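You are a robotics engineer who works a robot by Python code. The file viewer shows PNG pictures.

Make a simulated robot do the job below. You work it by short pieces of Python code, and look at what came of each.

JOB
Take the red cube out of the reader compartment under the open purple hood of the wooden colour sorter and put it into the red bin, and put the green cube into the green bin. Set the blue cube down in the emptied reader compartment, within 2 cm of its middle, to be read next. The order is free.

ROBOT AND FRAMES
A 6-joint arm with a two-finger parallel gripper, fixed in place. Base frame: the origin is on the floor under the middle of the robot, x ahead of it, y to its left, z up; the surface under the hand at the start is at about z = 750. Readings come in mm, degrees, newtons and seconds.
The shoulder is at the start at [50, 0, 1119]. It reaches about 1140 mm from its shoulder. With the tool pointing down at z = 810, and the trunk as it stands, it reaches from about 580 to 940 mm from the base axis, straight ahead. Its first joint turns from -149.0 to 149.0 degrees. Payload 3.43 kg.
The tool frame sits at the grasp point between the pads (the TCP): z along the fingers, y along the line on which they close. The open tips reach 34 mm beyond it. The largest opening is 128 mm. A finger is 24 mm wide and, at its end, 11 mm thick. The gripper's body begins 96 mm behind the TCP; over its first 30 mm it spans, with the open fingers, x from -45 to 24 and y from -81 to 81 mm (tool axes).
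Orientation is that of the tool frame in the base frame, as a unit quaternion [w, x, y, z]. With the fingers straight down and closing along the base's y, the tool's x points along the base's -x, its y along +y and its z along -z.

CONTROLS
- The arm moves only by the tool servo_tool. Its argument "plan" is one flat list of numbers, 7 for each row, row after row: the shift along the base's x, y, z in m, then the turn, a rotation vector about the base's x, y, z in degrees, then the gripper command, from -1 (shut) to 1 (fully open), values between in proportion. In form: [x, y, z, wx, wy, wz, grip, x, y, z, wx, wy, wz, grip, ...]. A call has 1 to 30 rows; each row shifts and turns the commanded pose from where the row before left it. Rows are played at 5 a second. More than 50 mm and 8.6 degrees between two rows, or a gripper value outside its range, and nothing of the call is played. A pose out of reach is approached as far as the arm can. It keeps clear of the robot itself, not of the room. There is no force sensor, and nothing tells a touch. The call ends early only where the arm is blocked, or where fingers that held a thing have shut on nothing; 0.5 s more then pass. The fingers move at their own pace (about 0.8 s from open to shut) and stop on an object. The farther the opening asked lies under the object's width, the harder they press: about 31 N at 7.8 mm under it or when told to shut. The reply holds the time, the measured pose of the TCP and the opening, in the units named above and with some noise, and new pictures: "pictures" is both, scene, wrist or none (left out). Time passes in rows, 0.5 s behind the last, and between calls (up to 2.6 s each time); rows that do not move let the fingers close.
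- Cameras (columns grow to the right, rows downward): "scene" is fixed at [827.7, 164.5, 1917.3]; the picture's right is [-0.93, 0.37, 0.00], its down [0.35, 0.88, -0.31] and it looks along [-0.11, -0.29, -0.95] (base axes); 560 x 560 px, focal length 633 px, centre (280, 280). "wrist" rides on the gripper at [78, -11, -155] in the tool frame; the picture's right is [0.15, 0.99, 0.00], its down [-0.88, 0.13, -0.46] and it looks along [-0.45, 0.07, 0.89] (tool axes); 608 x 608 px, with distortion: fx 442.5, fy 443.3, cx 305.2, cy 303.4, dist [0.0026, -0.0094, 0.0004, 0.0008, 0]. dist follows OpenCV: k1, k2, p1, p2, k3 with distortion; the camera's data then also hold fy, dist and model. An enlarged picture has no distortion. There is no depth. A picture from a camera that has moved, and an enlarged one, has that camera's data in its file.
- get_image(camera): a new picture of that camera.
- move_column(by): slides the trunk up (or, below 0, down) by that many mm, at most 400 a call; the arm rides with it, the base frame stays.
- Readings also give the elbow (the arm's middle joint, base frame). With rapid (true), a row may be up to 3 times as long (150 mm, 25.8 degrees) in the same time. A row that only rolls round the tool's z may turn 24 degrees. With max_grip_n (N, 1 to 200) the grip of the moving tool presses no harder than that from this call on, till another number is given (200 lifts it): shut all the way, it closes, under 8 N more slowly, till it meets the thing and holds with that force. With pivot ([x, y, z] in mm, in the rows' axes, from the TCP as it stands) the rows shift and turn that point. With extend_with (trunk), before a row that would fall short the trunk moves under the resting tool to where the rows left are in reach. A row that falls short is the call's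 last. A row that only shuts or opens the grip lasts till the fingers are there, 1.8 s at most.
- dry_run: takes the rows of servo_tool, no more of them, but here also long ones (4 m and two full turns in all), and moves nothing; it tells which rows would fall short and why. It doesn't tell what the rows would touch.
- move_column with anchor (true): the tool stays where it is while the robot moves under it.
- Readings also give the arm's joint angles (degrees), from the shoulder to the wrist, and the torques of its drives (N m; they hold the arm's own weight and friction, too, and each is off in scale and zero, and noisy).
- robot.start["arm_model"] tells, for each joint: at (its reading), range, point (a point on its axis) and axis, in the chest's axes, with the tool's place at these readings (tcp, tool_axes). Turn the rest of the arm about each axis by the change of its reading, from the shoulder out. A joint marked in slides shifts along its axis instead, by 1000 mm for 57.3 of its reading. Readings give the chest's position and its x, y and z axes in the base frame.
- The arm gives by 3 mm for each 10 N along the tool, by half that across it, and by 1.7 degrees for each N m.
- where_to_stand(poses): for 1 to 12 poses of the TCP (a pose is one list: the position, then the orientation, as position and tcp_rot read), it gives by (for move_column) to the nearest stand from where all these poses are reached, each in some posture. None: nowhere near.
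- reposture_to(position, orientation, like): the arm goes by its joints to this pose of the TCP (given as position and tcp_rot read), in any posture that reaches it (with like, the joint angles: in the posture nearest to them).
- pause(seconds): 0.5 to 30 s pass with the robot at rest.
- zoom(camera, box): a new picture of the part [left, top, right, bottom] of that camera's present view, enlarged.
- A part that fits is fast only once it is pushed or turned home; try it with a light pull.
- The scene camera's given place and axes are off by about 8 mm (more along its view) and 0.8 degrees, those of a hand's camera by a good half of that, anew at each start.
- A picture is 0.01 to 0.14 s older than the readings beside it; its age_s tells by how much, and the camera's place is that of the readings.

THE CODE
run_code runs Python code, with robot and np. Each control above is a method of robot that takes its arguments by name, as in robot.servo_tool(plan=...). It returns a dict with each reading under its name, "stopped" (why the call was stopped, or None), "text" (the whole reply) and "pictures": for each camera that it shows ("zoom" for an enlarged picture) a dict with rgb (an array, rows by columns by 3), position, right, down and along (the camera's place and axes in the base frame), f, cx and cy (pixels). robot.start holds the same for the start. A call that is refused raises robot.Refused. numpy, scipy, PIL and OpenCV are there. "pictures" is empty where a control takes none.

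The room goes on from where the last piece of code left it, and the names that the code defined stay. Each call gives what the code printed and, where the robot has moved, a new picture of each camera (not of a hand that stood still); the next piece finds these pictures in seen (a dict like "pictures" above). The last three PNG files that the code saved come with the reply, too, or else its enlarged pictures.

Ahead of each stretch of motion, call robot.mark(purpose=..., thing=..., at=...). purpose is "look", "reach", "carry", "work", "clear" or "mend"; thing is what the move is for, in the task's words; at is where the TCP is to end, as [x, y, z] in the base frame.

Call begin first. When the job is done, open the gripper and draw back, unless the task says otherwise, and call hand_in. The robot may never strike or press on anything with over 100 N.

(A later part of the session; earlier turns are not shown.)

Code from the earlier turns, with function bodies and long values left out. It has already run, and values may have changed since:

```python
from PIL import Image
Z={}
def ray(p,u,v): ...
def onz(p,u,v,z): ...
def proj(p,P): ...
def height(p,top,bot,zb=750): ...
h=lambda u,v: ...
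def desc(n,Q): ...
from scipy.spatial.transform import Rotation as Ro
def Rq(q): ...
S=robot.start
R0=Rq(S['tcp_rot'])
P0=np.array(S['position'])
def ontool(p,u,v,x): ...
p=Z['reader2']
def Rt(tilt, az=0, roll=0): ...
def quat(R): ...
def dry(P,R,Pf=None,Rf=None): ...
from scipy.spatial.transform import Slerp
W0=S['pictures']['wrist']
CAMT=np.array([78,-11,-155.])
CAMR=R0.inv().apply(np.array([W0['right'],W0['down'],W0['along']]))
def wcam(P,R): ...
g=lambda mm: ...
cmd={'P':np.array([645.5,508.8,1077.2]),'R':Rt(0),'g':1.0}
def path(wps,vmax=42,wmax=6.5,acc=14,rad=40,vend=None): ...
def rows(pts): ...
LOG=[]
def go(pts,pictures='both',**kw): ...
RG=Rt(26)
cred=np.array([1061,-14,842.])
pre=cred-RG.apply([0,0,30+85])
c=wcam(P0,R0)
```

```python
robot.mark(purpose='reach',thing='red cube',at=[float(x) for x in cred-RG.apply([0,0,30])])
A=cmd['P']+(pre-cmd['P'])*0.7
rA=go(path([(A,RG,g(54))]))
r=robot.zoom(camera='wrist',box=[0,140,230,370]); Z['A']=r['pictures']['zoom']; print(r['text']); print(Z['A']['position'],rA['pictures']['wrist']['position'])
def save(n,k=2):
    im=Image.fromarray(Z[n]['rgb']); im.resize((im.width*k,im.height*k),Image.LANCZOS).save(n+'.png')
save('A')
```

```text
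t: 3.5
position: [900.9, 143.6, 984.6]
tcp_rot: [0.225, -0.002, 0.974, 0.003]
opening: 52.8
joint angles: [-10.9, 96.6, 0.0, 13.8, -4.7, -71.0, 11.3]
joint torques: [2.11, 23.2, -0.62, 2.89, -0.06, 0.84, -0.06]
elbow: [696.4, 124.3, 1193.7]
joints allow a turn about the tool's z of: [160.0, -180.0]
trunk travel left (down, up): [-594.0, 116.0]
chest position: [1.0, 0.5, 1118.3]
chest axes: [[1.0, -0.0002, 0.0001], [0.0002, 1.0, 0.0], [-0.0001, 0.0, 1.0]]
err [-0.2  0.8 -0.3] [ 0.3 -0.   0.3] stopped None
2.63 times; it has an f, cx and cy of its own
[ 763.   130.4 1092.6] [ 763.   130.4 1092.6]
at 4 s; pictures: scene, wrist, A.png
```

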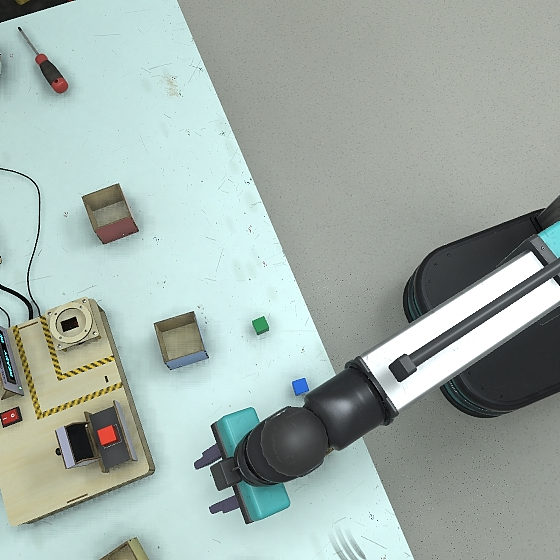

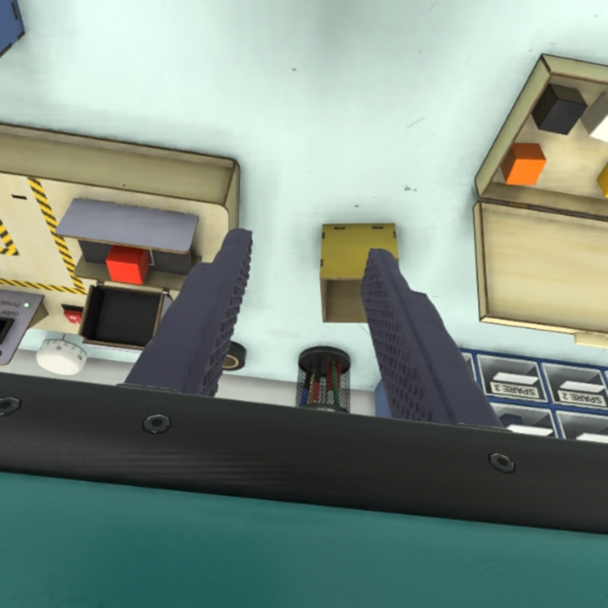

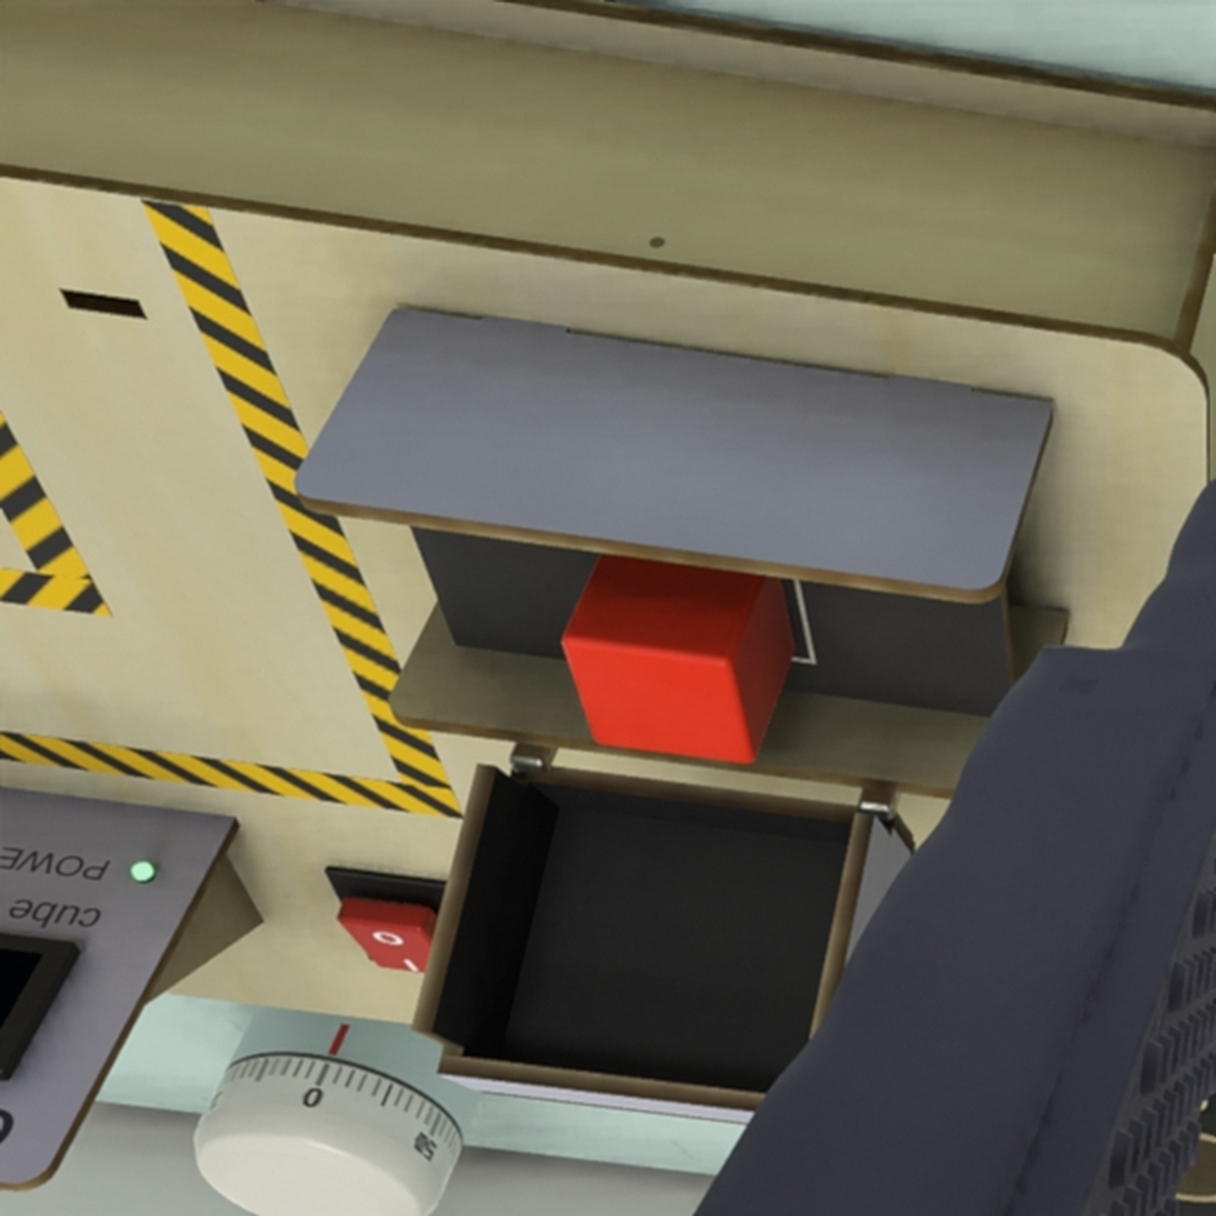

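```python
def zoom(n,c,b,k=2):
    Z[n]=robot.zoom(camera=c,box=b)['pictures']['zoom']; save(n,k)
zoom('tipsA','scene',[175,432,268,525])
zoom('Aw','wrist',[200,30,480,310])
zoom('mid','scene',[95,420,235,560])
PA=np.array(rA['position']);RA=Rq(rA['tcp_rot'])
for q in [(-12,-26.4,34),(-12,26.4,34),(12,-26.4,34),(12,26.4,34)]:
    print(q,2*proj(Z['tipsA'],PA+RA.apply(q)),2*proj(Z['Aw'],PA+RA.apply(q)))
def tri(obs):
    M=np.zeros((3,3));b=np.zeros(3);L=[]
    for p,uv in obs:
        d=ray(p,*uv);d/=np.linalg.norm(d);N=np.eye(3)-np.outer(d,d);M+=N;b+=N@p['position'];L.append((N,p['position']))
    X=np.linalg.solve(M,b);return X,np.array([np.linalg.norm(N@(X-o)) for N,o in L])
for n,a,b in [('wall foot +y',(1060,828),(1052,400)),('wall foot -y',(843,133),(400,306)),('floor -y back',(471,285),(455,645)),('mark',(655,679),(814,661)),('back foot',(717,966),(1064,610)),('cube',(797,568),(727,660)),('cube',(748,398),(562,640)),('cube',(570,467),(595,742)),('cube',(622,643),(752,764))]:
    print(n,tri([(Z['reader2'],h(*a)),(Z['A'],h(*b))]))
print(wcam(PA,RA)['position'])
```

```text
(-12, -26.4, 34) [351.4 596.8] [ 211.5 1086.9]
(-12, 26.4, 34) [ 503.4 1033.1] [ 686.1 1150. ]
(12, -26.4, 34) [528.6 528.1] [231.6 877.4]
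(12, 26.4, 34) [681.5 957.3] [731.2 947.3]
wall foot +y (array([1037.6,   46.2,  802.2]), array([9.7, 9.7]))
wall foot -y (array([1040.5,  -61.3,  796.5]), array([8.2, 8.2]))
floor -y back (array([1088.8,  -53.4,  828.6]), array([8.2, 8.2]))
mark (array([1078.9,    9.2,  830.4]), array([9.3, 9.3]))
back foot (array([1087. ,   46.3,  804.6]), array([9.5, 9.5]))
cube (array([1051.6,    5.9,  854.9]), array([9.2, 9.2]))
cube (array([1051.6,  -18.9,  854.9]), array([8.7, 8.7]))
cube (array([1076.4,  -18.9,  855.4]), array([8.7, 8.7]))
cube (array([1075.8,    6.7,  856.6]), array([9., 9.]))
[ 762.9  131.4 1089.6]
at 4 s; pictures: tipsA.png, Aw.png, mid.png
```

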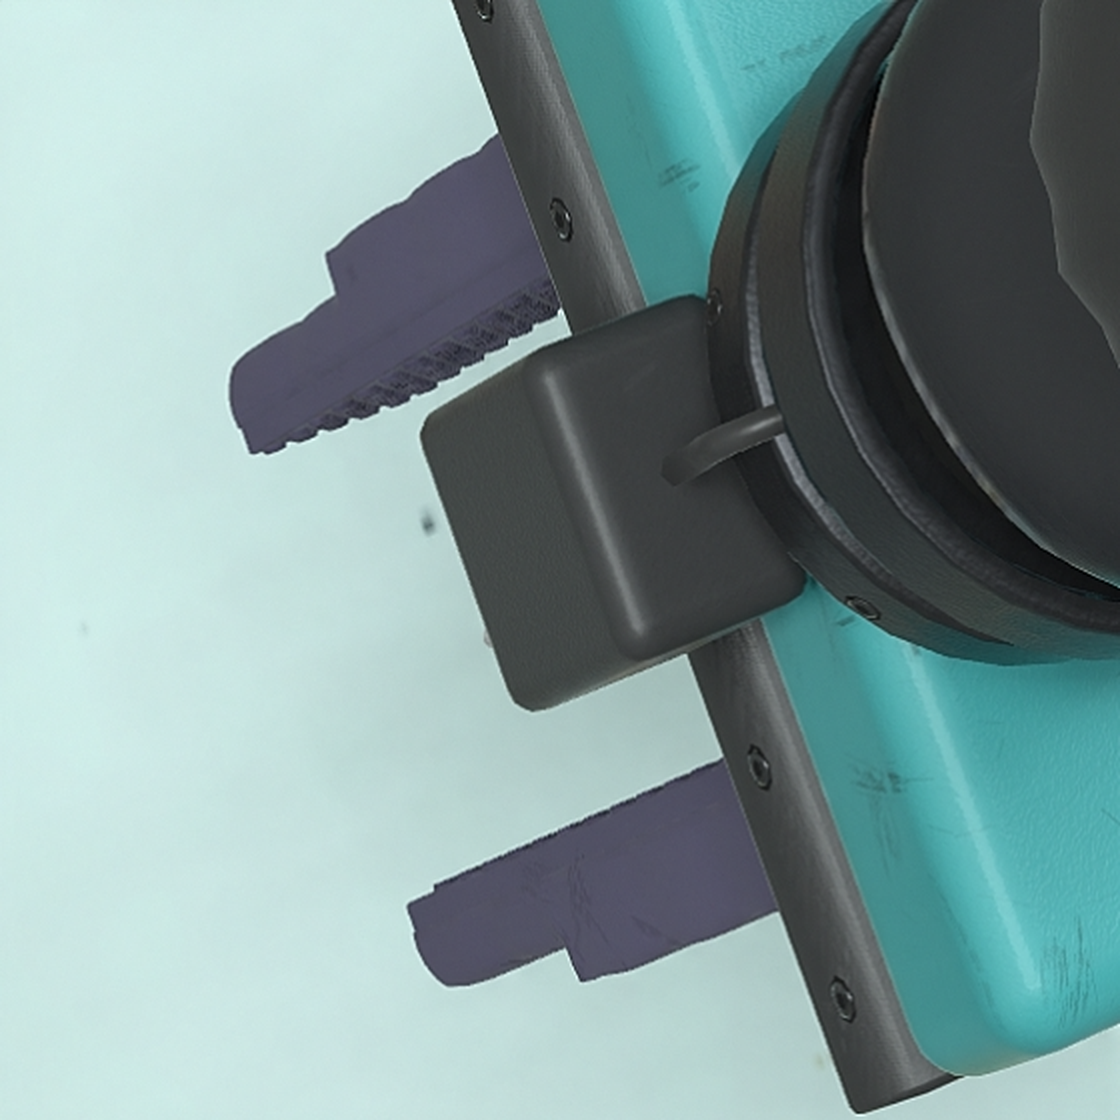

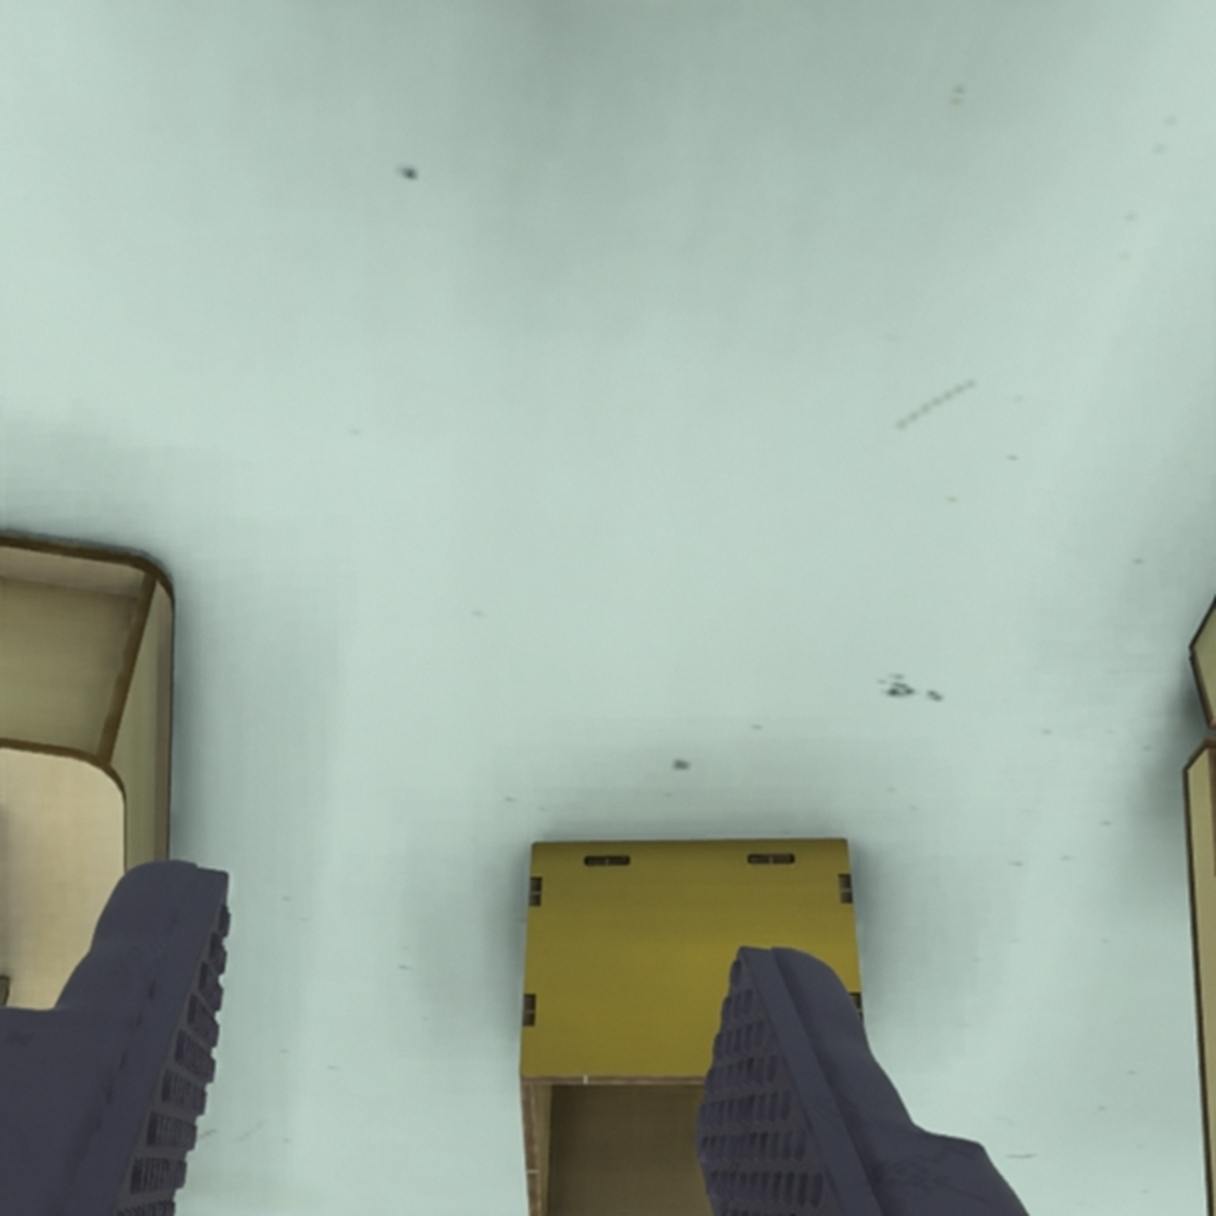

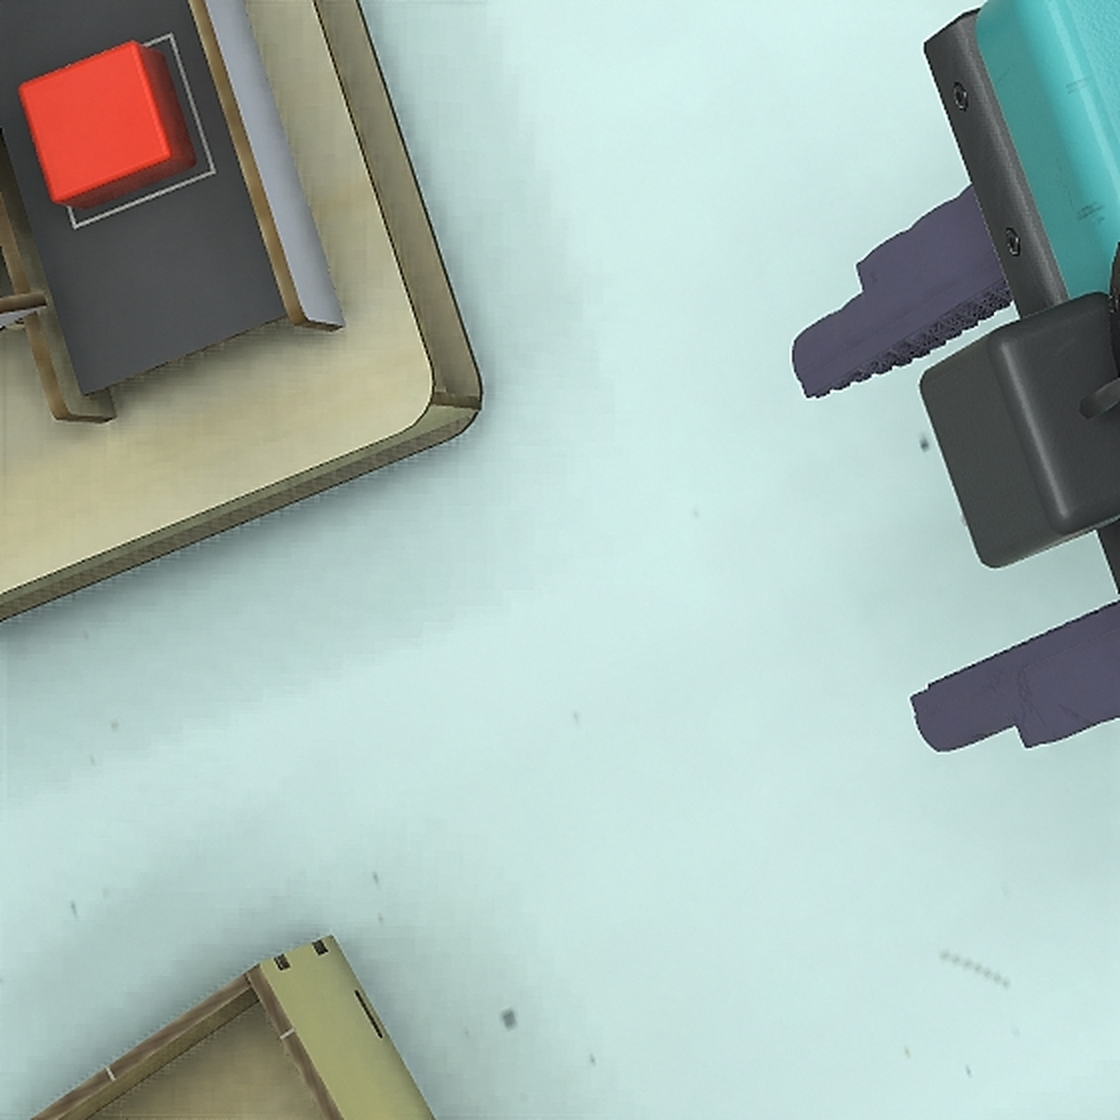

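```python
from scipy.optimize import least_squares
SC=S['pictures']['scene']; SCA=np.array([SC['right'],SC['down'],SC['along']])
def nrm(p,uv):
    d=ray(p,*uv); return np.linalg.solve(np.array([p['right'],p['down'],p['along']]).T,d)[:2]
POSE={'0':(P0*.5+np.array([645.5,508.8,1077.2])*.5,R0),'A':((PA+cmd['P'])/2,RA)}
OBS=[]  # (point, view, normalised xy)
def ob(pt,view,zn,uv): OBS.append((pt,view,nrm(Z[zn],h(*uv))))
for n,a,b in [('wf+',(1060,828),(1052,400)),('fl-b',(471,285),(455,645)),('mk+b',(655,679),(814,661)),('bf+',(717,966),(1064,610)),('c+f',(797,568),(727,660)),('c-f',(748,398),(562,640)),('c-b',(570,467),(595,742)),('c+b',(622,643),(752,764))]:
    ob(n,'S','reader2',a);ob(n,'A','A',b)
for n,a,b in [('led',(84,448),(143,871)),('slot',(442,411),(104,304)),('tape',(158,580),(461,817)),('tape2',(243,418),(110,615))]:
    ob(n,'S','sorter',a);ob(n,'A','A',b)
for n,a,b in [('T1',(924,443),(409,173)),('T2',(509,1019),(681,765)),('T3',(944,955),(901,425)),('T4',(1006,982),(971,383)),('T5',(576,717),(478,613)),('T6',(968,1071),(1012,457)),('T7',(74,908),(404,967)),('T8',(695,513),(355,431))]:
    ob(n,'S','mid',a);ob(n,'A','Aw',b)
# tool-fixed points: (tool xyz, pose, view, xy)
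TOB=[((-11.5,-27.4,34),'A','S',nrm(Z['tipsA'],h(251,452))),((-11.5,27.4,34),'A','S',nrm(Z['tipsA'],h(407,904))),
     ((11.5,-27.4,34),'A','A',nrm(Z['Aw'],h(229,872))),((11.5,27.4,34),'A','A',nrm(Z['Aw'],h(741,946))),
     ((11.5,-65,34),'0','0',nrm(Z['fl'],h(982,170))),((11.5,65,34),'0','0',nrm(Z['fr'],h(292,110))),
     ((-11.5,-65,34),'0','0',nrm(Z['fl'],h(979,449))),((-11.5,65,34),'0','0',nrm(Z['fr'],h(213,369)))]
def BA(verbose=True):
    global PT,SCAM,WT,WR,ZT,PO
    names=sorted({o[0] for o in OBS}); pk=list(POSE)
    def unpack(x):
        sc=(SC['position']+x[:3],Ro.from_rotvec(x[3:6],degrees=True).apply(SCA))
        wt=CAMT+x[6:9]; wr=Ro.from_rotvec(x[9:12],degrees=True).apply(CAMR)
        po={};cams={'S':sc}
        for i,k in enumerate(pk):
            e=x[13+6*i:19+6*i]; P=POSE[k][0]+e[:3];R=Ro.from_rotvec(e[3:],degrees=True)*POSE[k][1]
            po[k]=(P,R);cams[k]=(P+R.apply(wt),R.apply(wr))
        pts=dict(zip(names,x[13+6*len(pk):].reshape(-1,3)))
        return cams,po,pts,wt,wr
    def res(x):
        cams,po,pts,_,_=unpack(x);r=[x[:3]/[6,6,10],x[3:6]/.6,x[6:9]/3.5,x[9:12]/.35,[x[12]/5]]
        for i in range(len(pk)): r+=[x[13+6*i:16+6*i]/.6,x[16+6*i:19+6*i]/.12]
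        def e(X,v,xy,s):
            c=cams[v][1]@(X-cams[v][0]);return (c[:2]-xy*c[2])/s
        for n,v,xy in OBS: r.append(e(pts[n],v,xy,.4))
        for q,k,v,xy in TOB: r.append(e(po[k][0]+po[k][1].apply(q),v,xy,.5))
        r.append([(pts[n][2]-750-x[12])/.3 for n in names if n[0]=='T'])
        return np.concatenate(r)
    x0=np.r_[np.zeros(13+6*len(pk)),np.tile([950,0,800],len(names))]
    so=least_squares(res,x0,method='lm');x=so.x
    sd=np.sqrt(np.diag(np.linalg.inv(so.jac.T@so.jac)))
    cams,PO,PT,WT,WR=unpack(x);SCAM=cams['S'];ZT=750+x[12]
    print('cost',so.cost,'max',abs(so.fun).max(),'scene',x[:6].round(2).tolist(),'wrist',x[6:12].round(2).tolist(),'table',ZT,sd[12])
    if verbose:
        for n,s in zip(names,sd[13+6*len(pk):].reshape(-1,3)): print(n,PT[n],s)
def fixS(p):
    q=dict(p);q['position']=SCAM[0];q['right'],q['down'],q['along']=SCAM[1];return q
def fixW(p,P,R):
    q=dict(p);q['position']=P+R.apply(WT);q['right'],q['down'],q['along']=R.apply(WR);return q
BA()
print(np.mean([PT[k] for k in ('c+f','c-f','c+b','c-b')],0))
```

```text
cost 7.724912241945486 max 1.4516884889364552 scene [0.95, 6.55, -2.09, 0.69, 0.41, 0.14] wrist [-0.92, -2.13, -5.08, 0.02, 0.01, -0.01] table 748.5106979498822 2.408531270507884
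T1 [927.  122.5 748.5] [1.2 1.  2.4]
T2 [1048.6  200.4  748.5] [1.8 1.3 2.4]
T3 [958.3 222.5 748.5] [1.4 1.2 2.4]
T4 [947.8 232.5 748.5] [1.4 1.2 2.4]
T5 [1016.2  148.2  748.5] [1.6 1.1 2.4]
T6 [961.2 245.9 748.5] [1.4 1.2 2.4]
T7 [1128.1  145.3  748.6] [2.2 1.4 2.4]
T8 [978.5 117.8 748.5] [1.4 1.1 2.4]
bf+ [1074.7   59.   818.4] [1.7 1.2 1.9]
c+b [1062.9   20.6  869.7] [1.5 1.2 1.6]
c+f [1038.8   20.1  869.1] [1.4 1.1 1.5]
c-b [1062.9   -3.8  869.5] [1.6 1.3 1.6]
c-f [1038.2   -3.5  870. ] [1.5 1.2 1.5]
fl-b [1074.   -36.4  845.1] [1.8 1.5 1.8]
led [1171.5 -125.   834.8] [2.5 2.1 2.2]
mk+b [1065.7   23.3  844.9] [1.6 1.2 1.7]
slot [1034.8  -90.4  817.4] [1.8 1.7 2. ]
tape [1162.1  -66.4  818.6] [2.4 1.9 2.2]
tape2 [1112.5 -117.4  818. ] [2.2 2.  2.1]
wf+ [1025.5   59.1  818.1] [1.5 1.1 1.8]
[1050.7    8.4  869.6]
at 4 s; pictures: none, as the robot has not moved
```

```python
RG=Rt(24)
cred=np.array([1050.7,8.4,857.3])
robot.mark(purpose='reach',thing='red cube',at=[float(x) for x in cred-RG.apply([0,0,30])])
pre=cred-RG.apply([0,0,30+58])
pts=path([(pre,RG,g(54))])
print(pre,robot.dry_run(plan=rows(pts))['text'])
rB=go(pts)
POSE['B']=((np.array(rB['position'])+cmd['P'])/2,Rq(rB['tcp_rot']))
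zoom('B','wrist',[200,100,420,320])
zoom('Bs','scene',[60,380,153,473])
```

```text
[1014.9    8.4  937.7] every row is in reach
t: 5.3
position: [1014.8, 8.5, 937.2]
tcp_rot: [0.207, 0.001, 0.978, 0.002]
opening: 52.8
joint angles: [-0.5, 92.9, 0.0, 19.8, 0.0, -69.0, 0.6]
joint torques: [2.09, 25.95, -0.4, 1.03, -0.1, 0.86, 0.02]
elbow: [817.0, 6.3, 1156.2]
joints allow a turn about the tool's z of: [170.0, -170.0]
trunk travel left (down, up): [-594.0, 116.0]
chest position: [1.0, 0.4, 1118.3]
chest axes: [[1.0, -0.0002, 0.0001], [0.0002, 1.0, 0.0001], [-0.0001, -0.0001, 1.0]]
err [-0.1  0.1 -0.5] [ 0.2  0.1 -0.1] stopped None
at 5 s; pictures: scene, wrist, B.png, Bs.png
```

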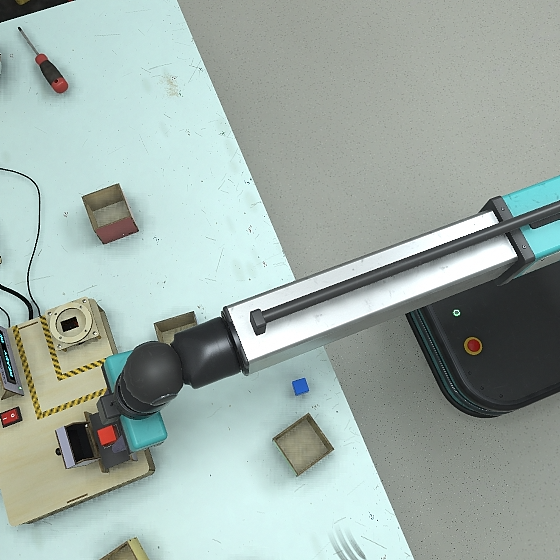

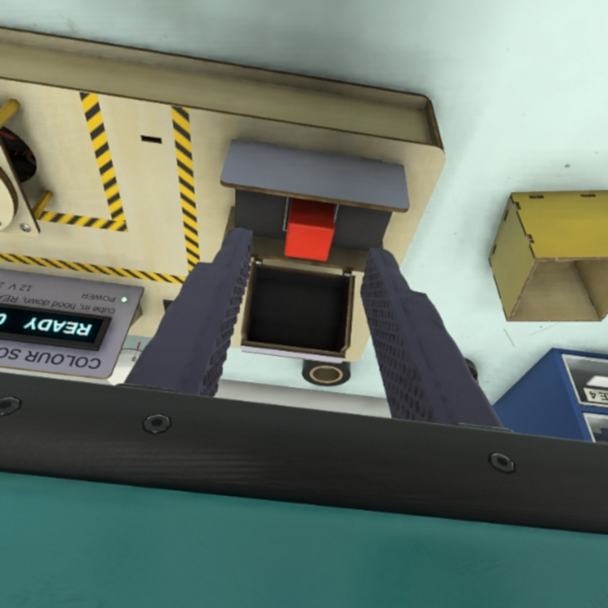

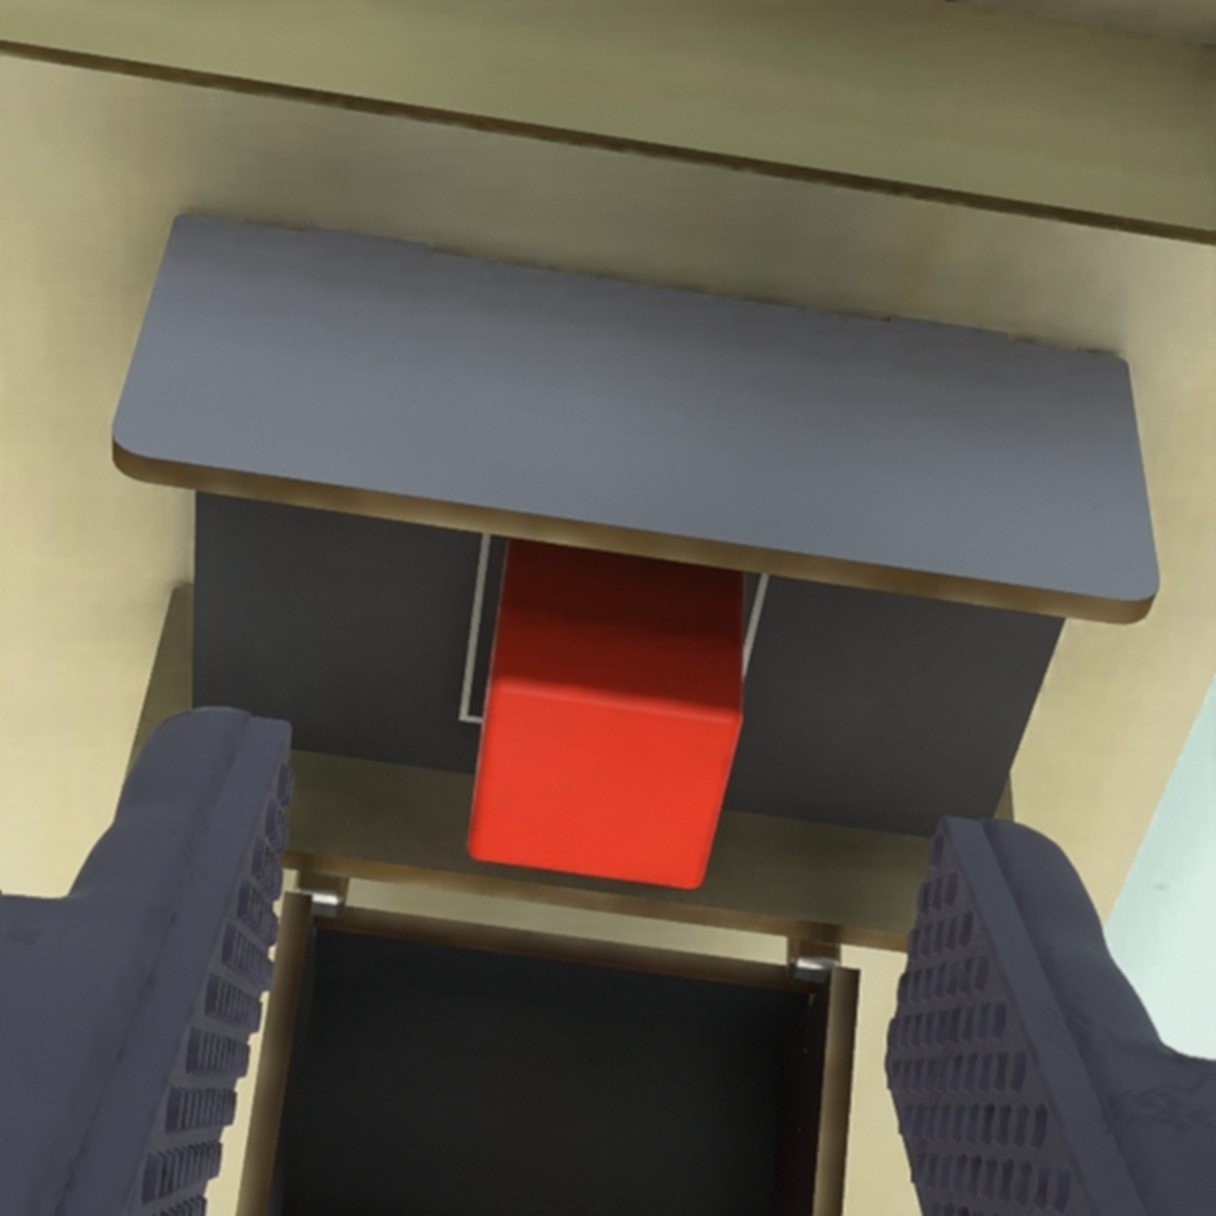

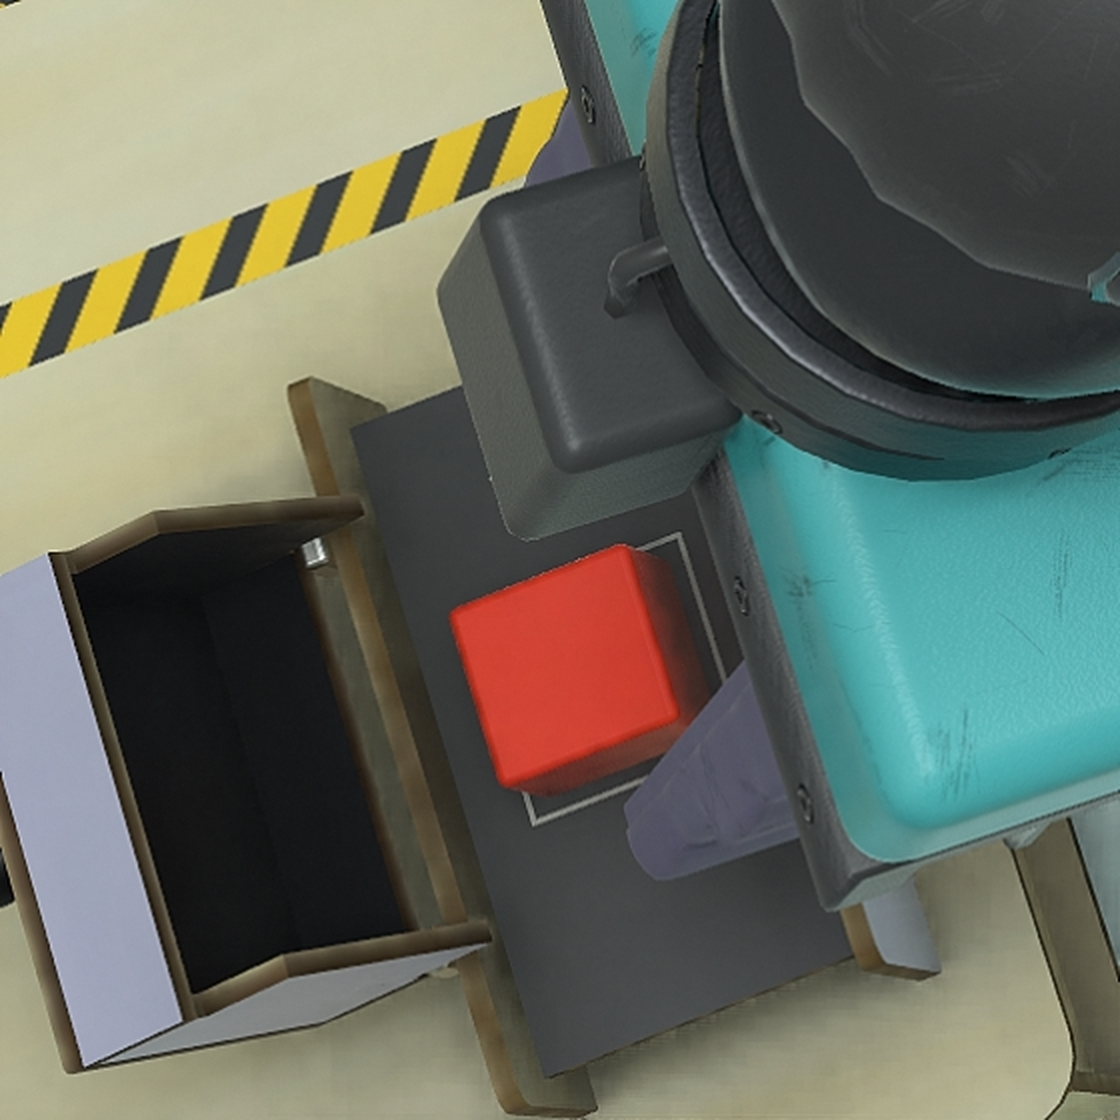

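```python
zoom('B2','wrist',[0,110,270,380])
zoom('B3','wrist',[408,90,608,290])
Image.fromarray(Z['B2']['rgb']).resize((1216,1216),Image.LANCZOS).save('B2.png')
for n,b in [('wf+',(1127,358)),('c+f',(742,716)),('c-f',(490,686)),('c-b',(468,858)),('c+b',(702,889))]: ob(n,'B','B',b)
ob('wf-','B','B',(176,214));ob('wf-','A','A',(397,306))
ob('hood-','B','B',(286,891));ob('hood-','A','A',(478,765));ob('hood-','S','reader2',(478,351))
ob('hood+','B','B',(859,969));ob('hood+','A','A',(873,813));ob('hood+','S','reader2',(612,797))
TOB.append(((-11.5,27.4,34),'B','S',nrm(Z['Bs'],h(624,805))))
BA()
print(np.mean([PT[k] for k in ('c+f','c-f','c+b','c-b')],0))
pB=fixW(Z['B'],*PO['B'])
def onx(p,uv,x):
    d=ray(p,*uv);return p['position']+d*(x-p['position'][0])/d[0]
print('wall top',onx(pB,h(620,527),PT['wf+'][0]))
print([ (n,2*proj(fixW(Z['B2'],*PO['B']),PT[n])) for n in ('led','slot','tape','tape2')],[(n,2*proj(fixW(Z['B3'],*PO['B']),PT[n])) for n in ('T2','T5','T7')])
```

```text
cost 12.273117968271864 max 1.3309546880702818 scene [2.47, 6.26, -5.25, 0.72, 0.49, 0.19] wrist [-0.81, -2.25, -4.66, -0.02, -0.07, -0.04] table 750.330025289673 1.7529671159364504
T1 [926.4 123.1 750.3] [0.9 0.8 1.8]
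T2 [1047.4  200.8  750.4] [1.3 0.9 1.8]
T3 [957.5 222.8 750.3] [1.1 0.9 1.8]
T4 [947.  232.7 750.3] [1.1 1.  1.8]
T5 [1015.1  148.8  750.3] [1.1 0.8 1.8]
T6 [960.4 246.  750.3] [1.1 1.  1.8]
T7 [1126.5  146.1  750.4] [1.5 1.  1.8]
T8 [977.6 118.6 750.3] [1.  0.8 1.8]
bf+ [1073.6   60.1  819.6] [1.1 0.7 1.4]
c+b [1061.9   21.8  870.6] [0.9 0.7 1. ]
c+f [1037.8   21.4  870.2] [0.9 0.6 1. ]
c-b [1062.1   -2.6  870.2] [1.  0.7 1.1]
c-f [1037.6   -2.6  870.7] [0.9 0.6 1. ]
fl-b [1073.  -35.  846.] [1.1 0.8 1.3]
hood+ [1068.4   40.3  872.4] [0.9 0.6 1. ]
hood- [1068.5  -21.2  872.6] [1.  0.7 1.1]
led [1170.1 -123.   835.8] [1.6 1.2 1.6]
mk+b [1064.7   24.5  845.9] [1.  0.7 1.2]
slot [1034.1  -88.8  818.4] [1.2 1.  1.4]
tape [1160.6  -64.7  819.8] [1.5 1.1 1.6]
tape2 [1111.4 -115.6  819.1] [1.4 1.1 1.5]
wf+ [1024.4   60.3  819.6] [0.9 0.7 1.2]
wf- [1025.7  -41.8  818.2] [1.4 0.9 1.7]
[1049.8    9.5  870.4]
wall top [1024.4    7.3  861.2]
[('led', array([565.8, 853.1])), ('slot', array([686.2, 138. ])), ('tape', array([911.7, 793.8])), ('tape2', array([579.8, 550. ]))] [('T2', array([968.3, 463.3])), ('T5', array([704.3, 150.9])), ('T7', array([290.4, 872.8]))]
at 5 s; pictures: B3.png, B2.png
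```

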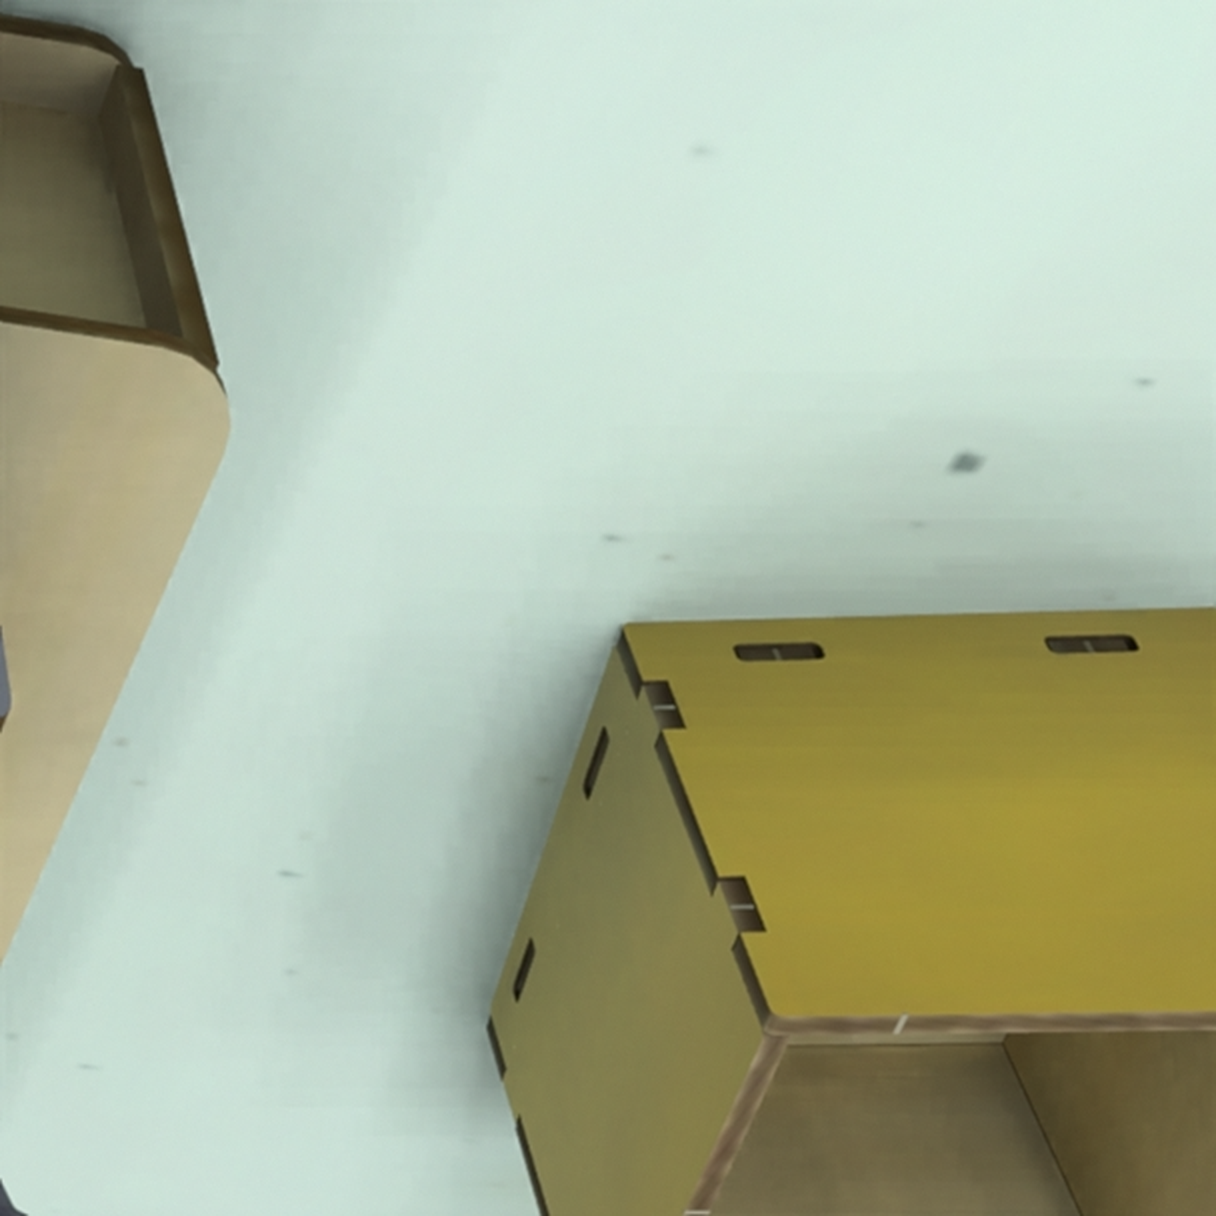

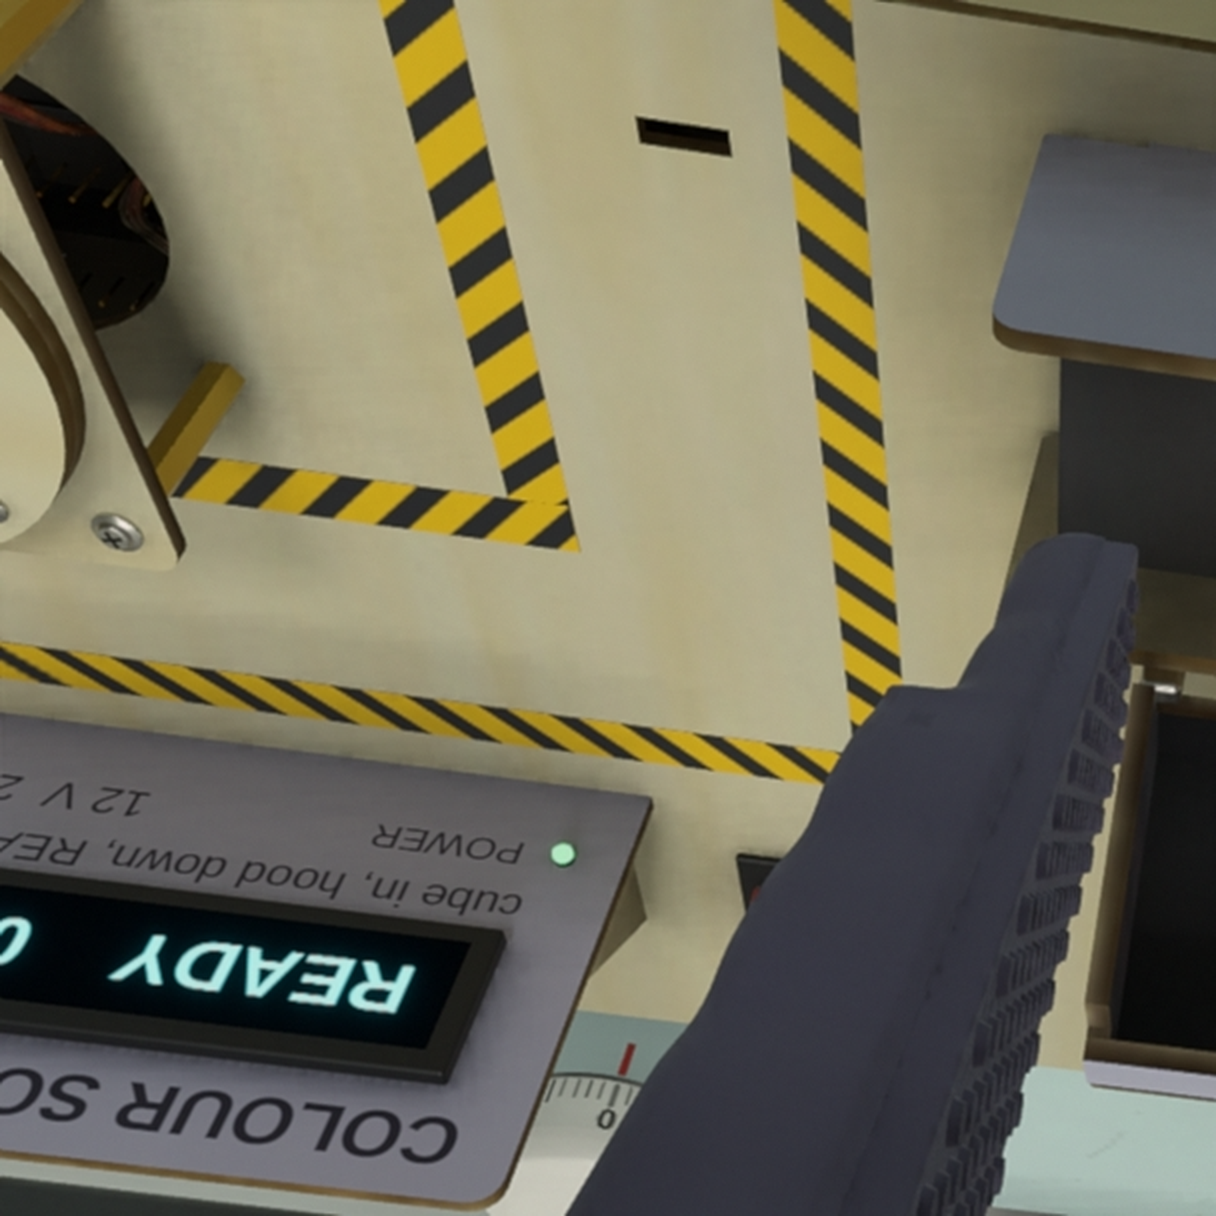

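```python
for n,b in [('led',(563,853)),('slot',(684,137)),('tape2',(580,551))]: ob(n,'B','B2',b)
for n,b in [('T2',(966,462)),('T5',(702,150)),('T7',(288,874))]: ob(n,'B','B3',b)
BA(False)
cred=np.mean([PT[k] for k in ('c+f','c-f','c+b','c-b')],0)-[0,0,12.3]; print(cred,PT['mk+b'],PT['fl-b'])
grasp=cred-RG.apply([0,0,29.5])
robot.mark(purpose='reach',thing='red cube',at=[float(x) for x in grasp])
pts=path([(grasp,RG,g(46))],vmax=20,acc=8,vend=5)
pts.append((grasp,RG,-1.0))
rC=go(pts,max_grip_n=20)
zoom('C','wrist',[200,140,420,360])
p=fixS(Z['red'])
print(height(p,(191,369),(244,446),ZT),height(p,(402,290),(444,371),ZT))
p3=fixW(Z['B3'],*PO['B']);print(height(p3,h(768,1017),h(624,624),ZT),height(p3,h(778,660),h(770,621),ZT))
```

```text
cost 12.910551149793978 max 1.3205821212917432 scene [2.09, 6.54, -5.22, 0.71, 0.47, 0.18] wrist [-0.93, -2.29, -4.62, -0.03, -0.04, -0.04] table 750.1100400567988 1.498841486935052
[1049.8    9.5  858.1] [1064.8   24.4  845.8] [1073.  -35.  846.]
t: 8.1
position: [1038.0, 9.2, 883.7]
tcp_rot: [0.207, 0.001, 0.978, 0.002]
opening: 24.2
joint angles: [-0.6, 89.4, 0.0, 21.0, -0.2, -65.5, 0.8]
joint torques: [1.8, 26.3, -0.67, -0.79, -0.07, 0.68, -0.09]
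elbow: [836.9, 5.5, 1110.0]
joints allow a turn about the tool's z of: [170.0, -170.0]
trunk travel left (down, up): [-594.0, 116.0]
chest position: [1.1, 0.5, 1118.3]
chest axes: [[1.0, -0.0001, 0.0], [0.0001, 1.0, 0.0], [0.0, 0.0, 1.0]]
err [ 0.2 -0.3 -1.4] [ 0.2  0.1 -0.1] stopped None
(array([ 976.3, -359.7,  750.1]), array([ 975.8, -359.8,  820.8])) (array([ 902.8, -361.4,  750.1]), array([ 902.5, -361.4,  821.4]))
(array([1077.4,  171.8,  750.1]), array([1077.9,  171.3,  823.1])) (array([1073.7,  189.9,  750.1]), array([1074.4,  189.3,  757.6]))
at 8 s; pictures: scene, wrist, C.png
```

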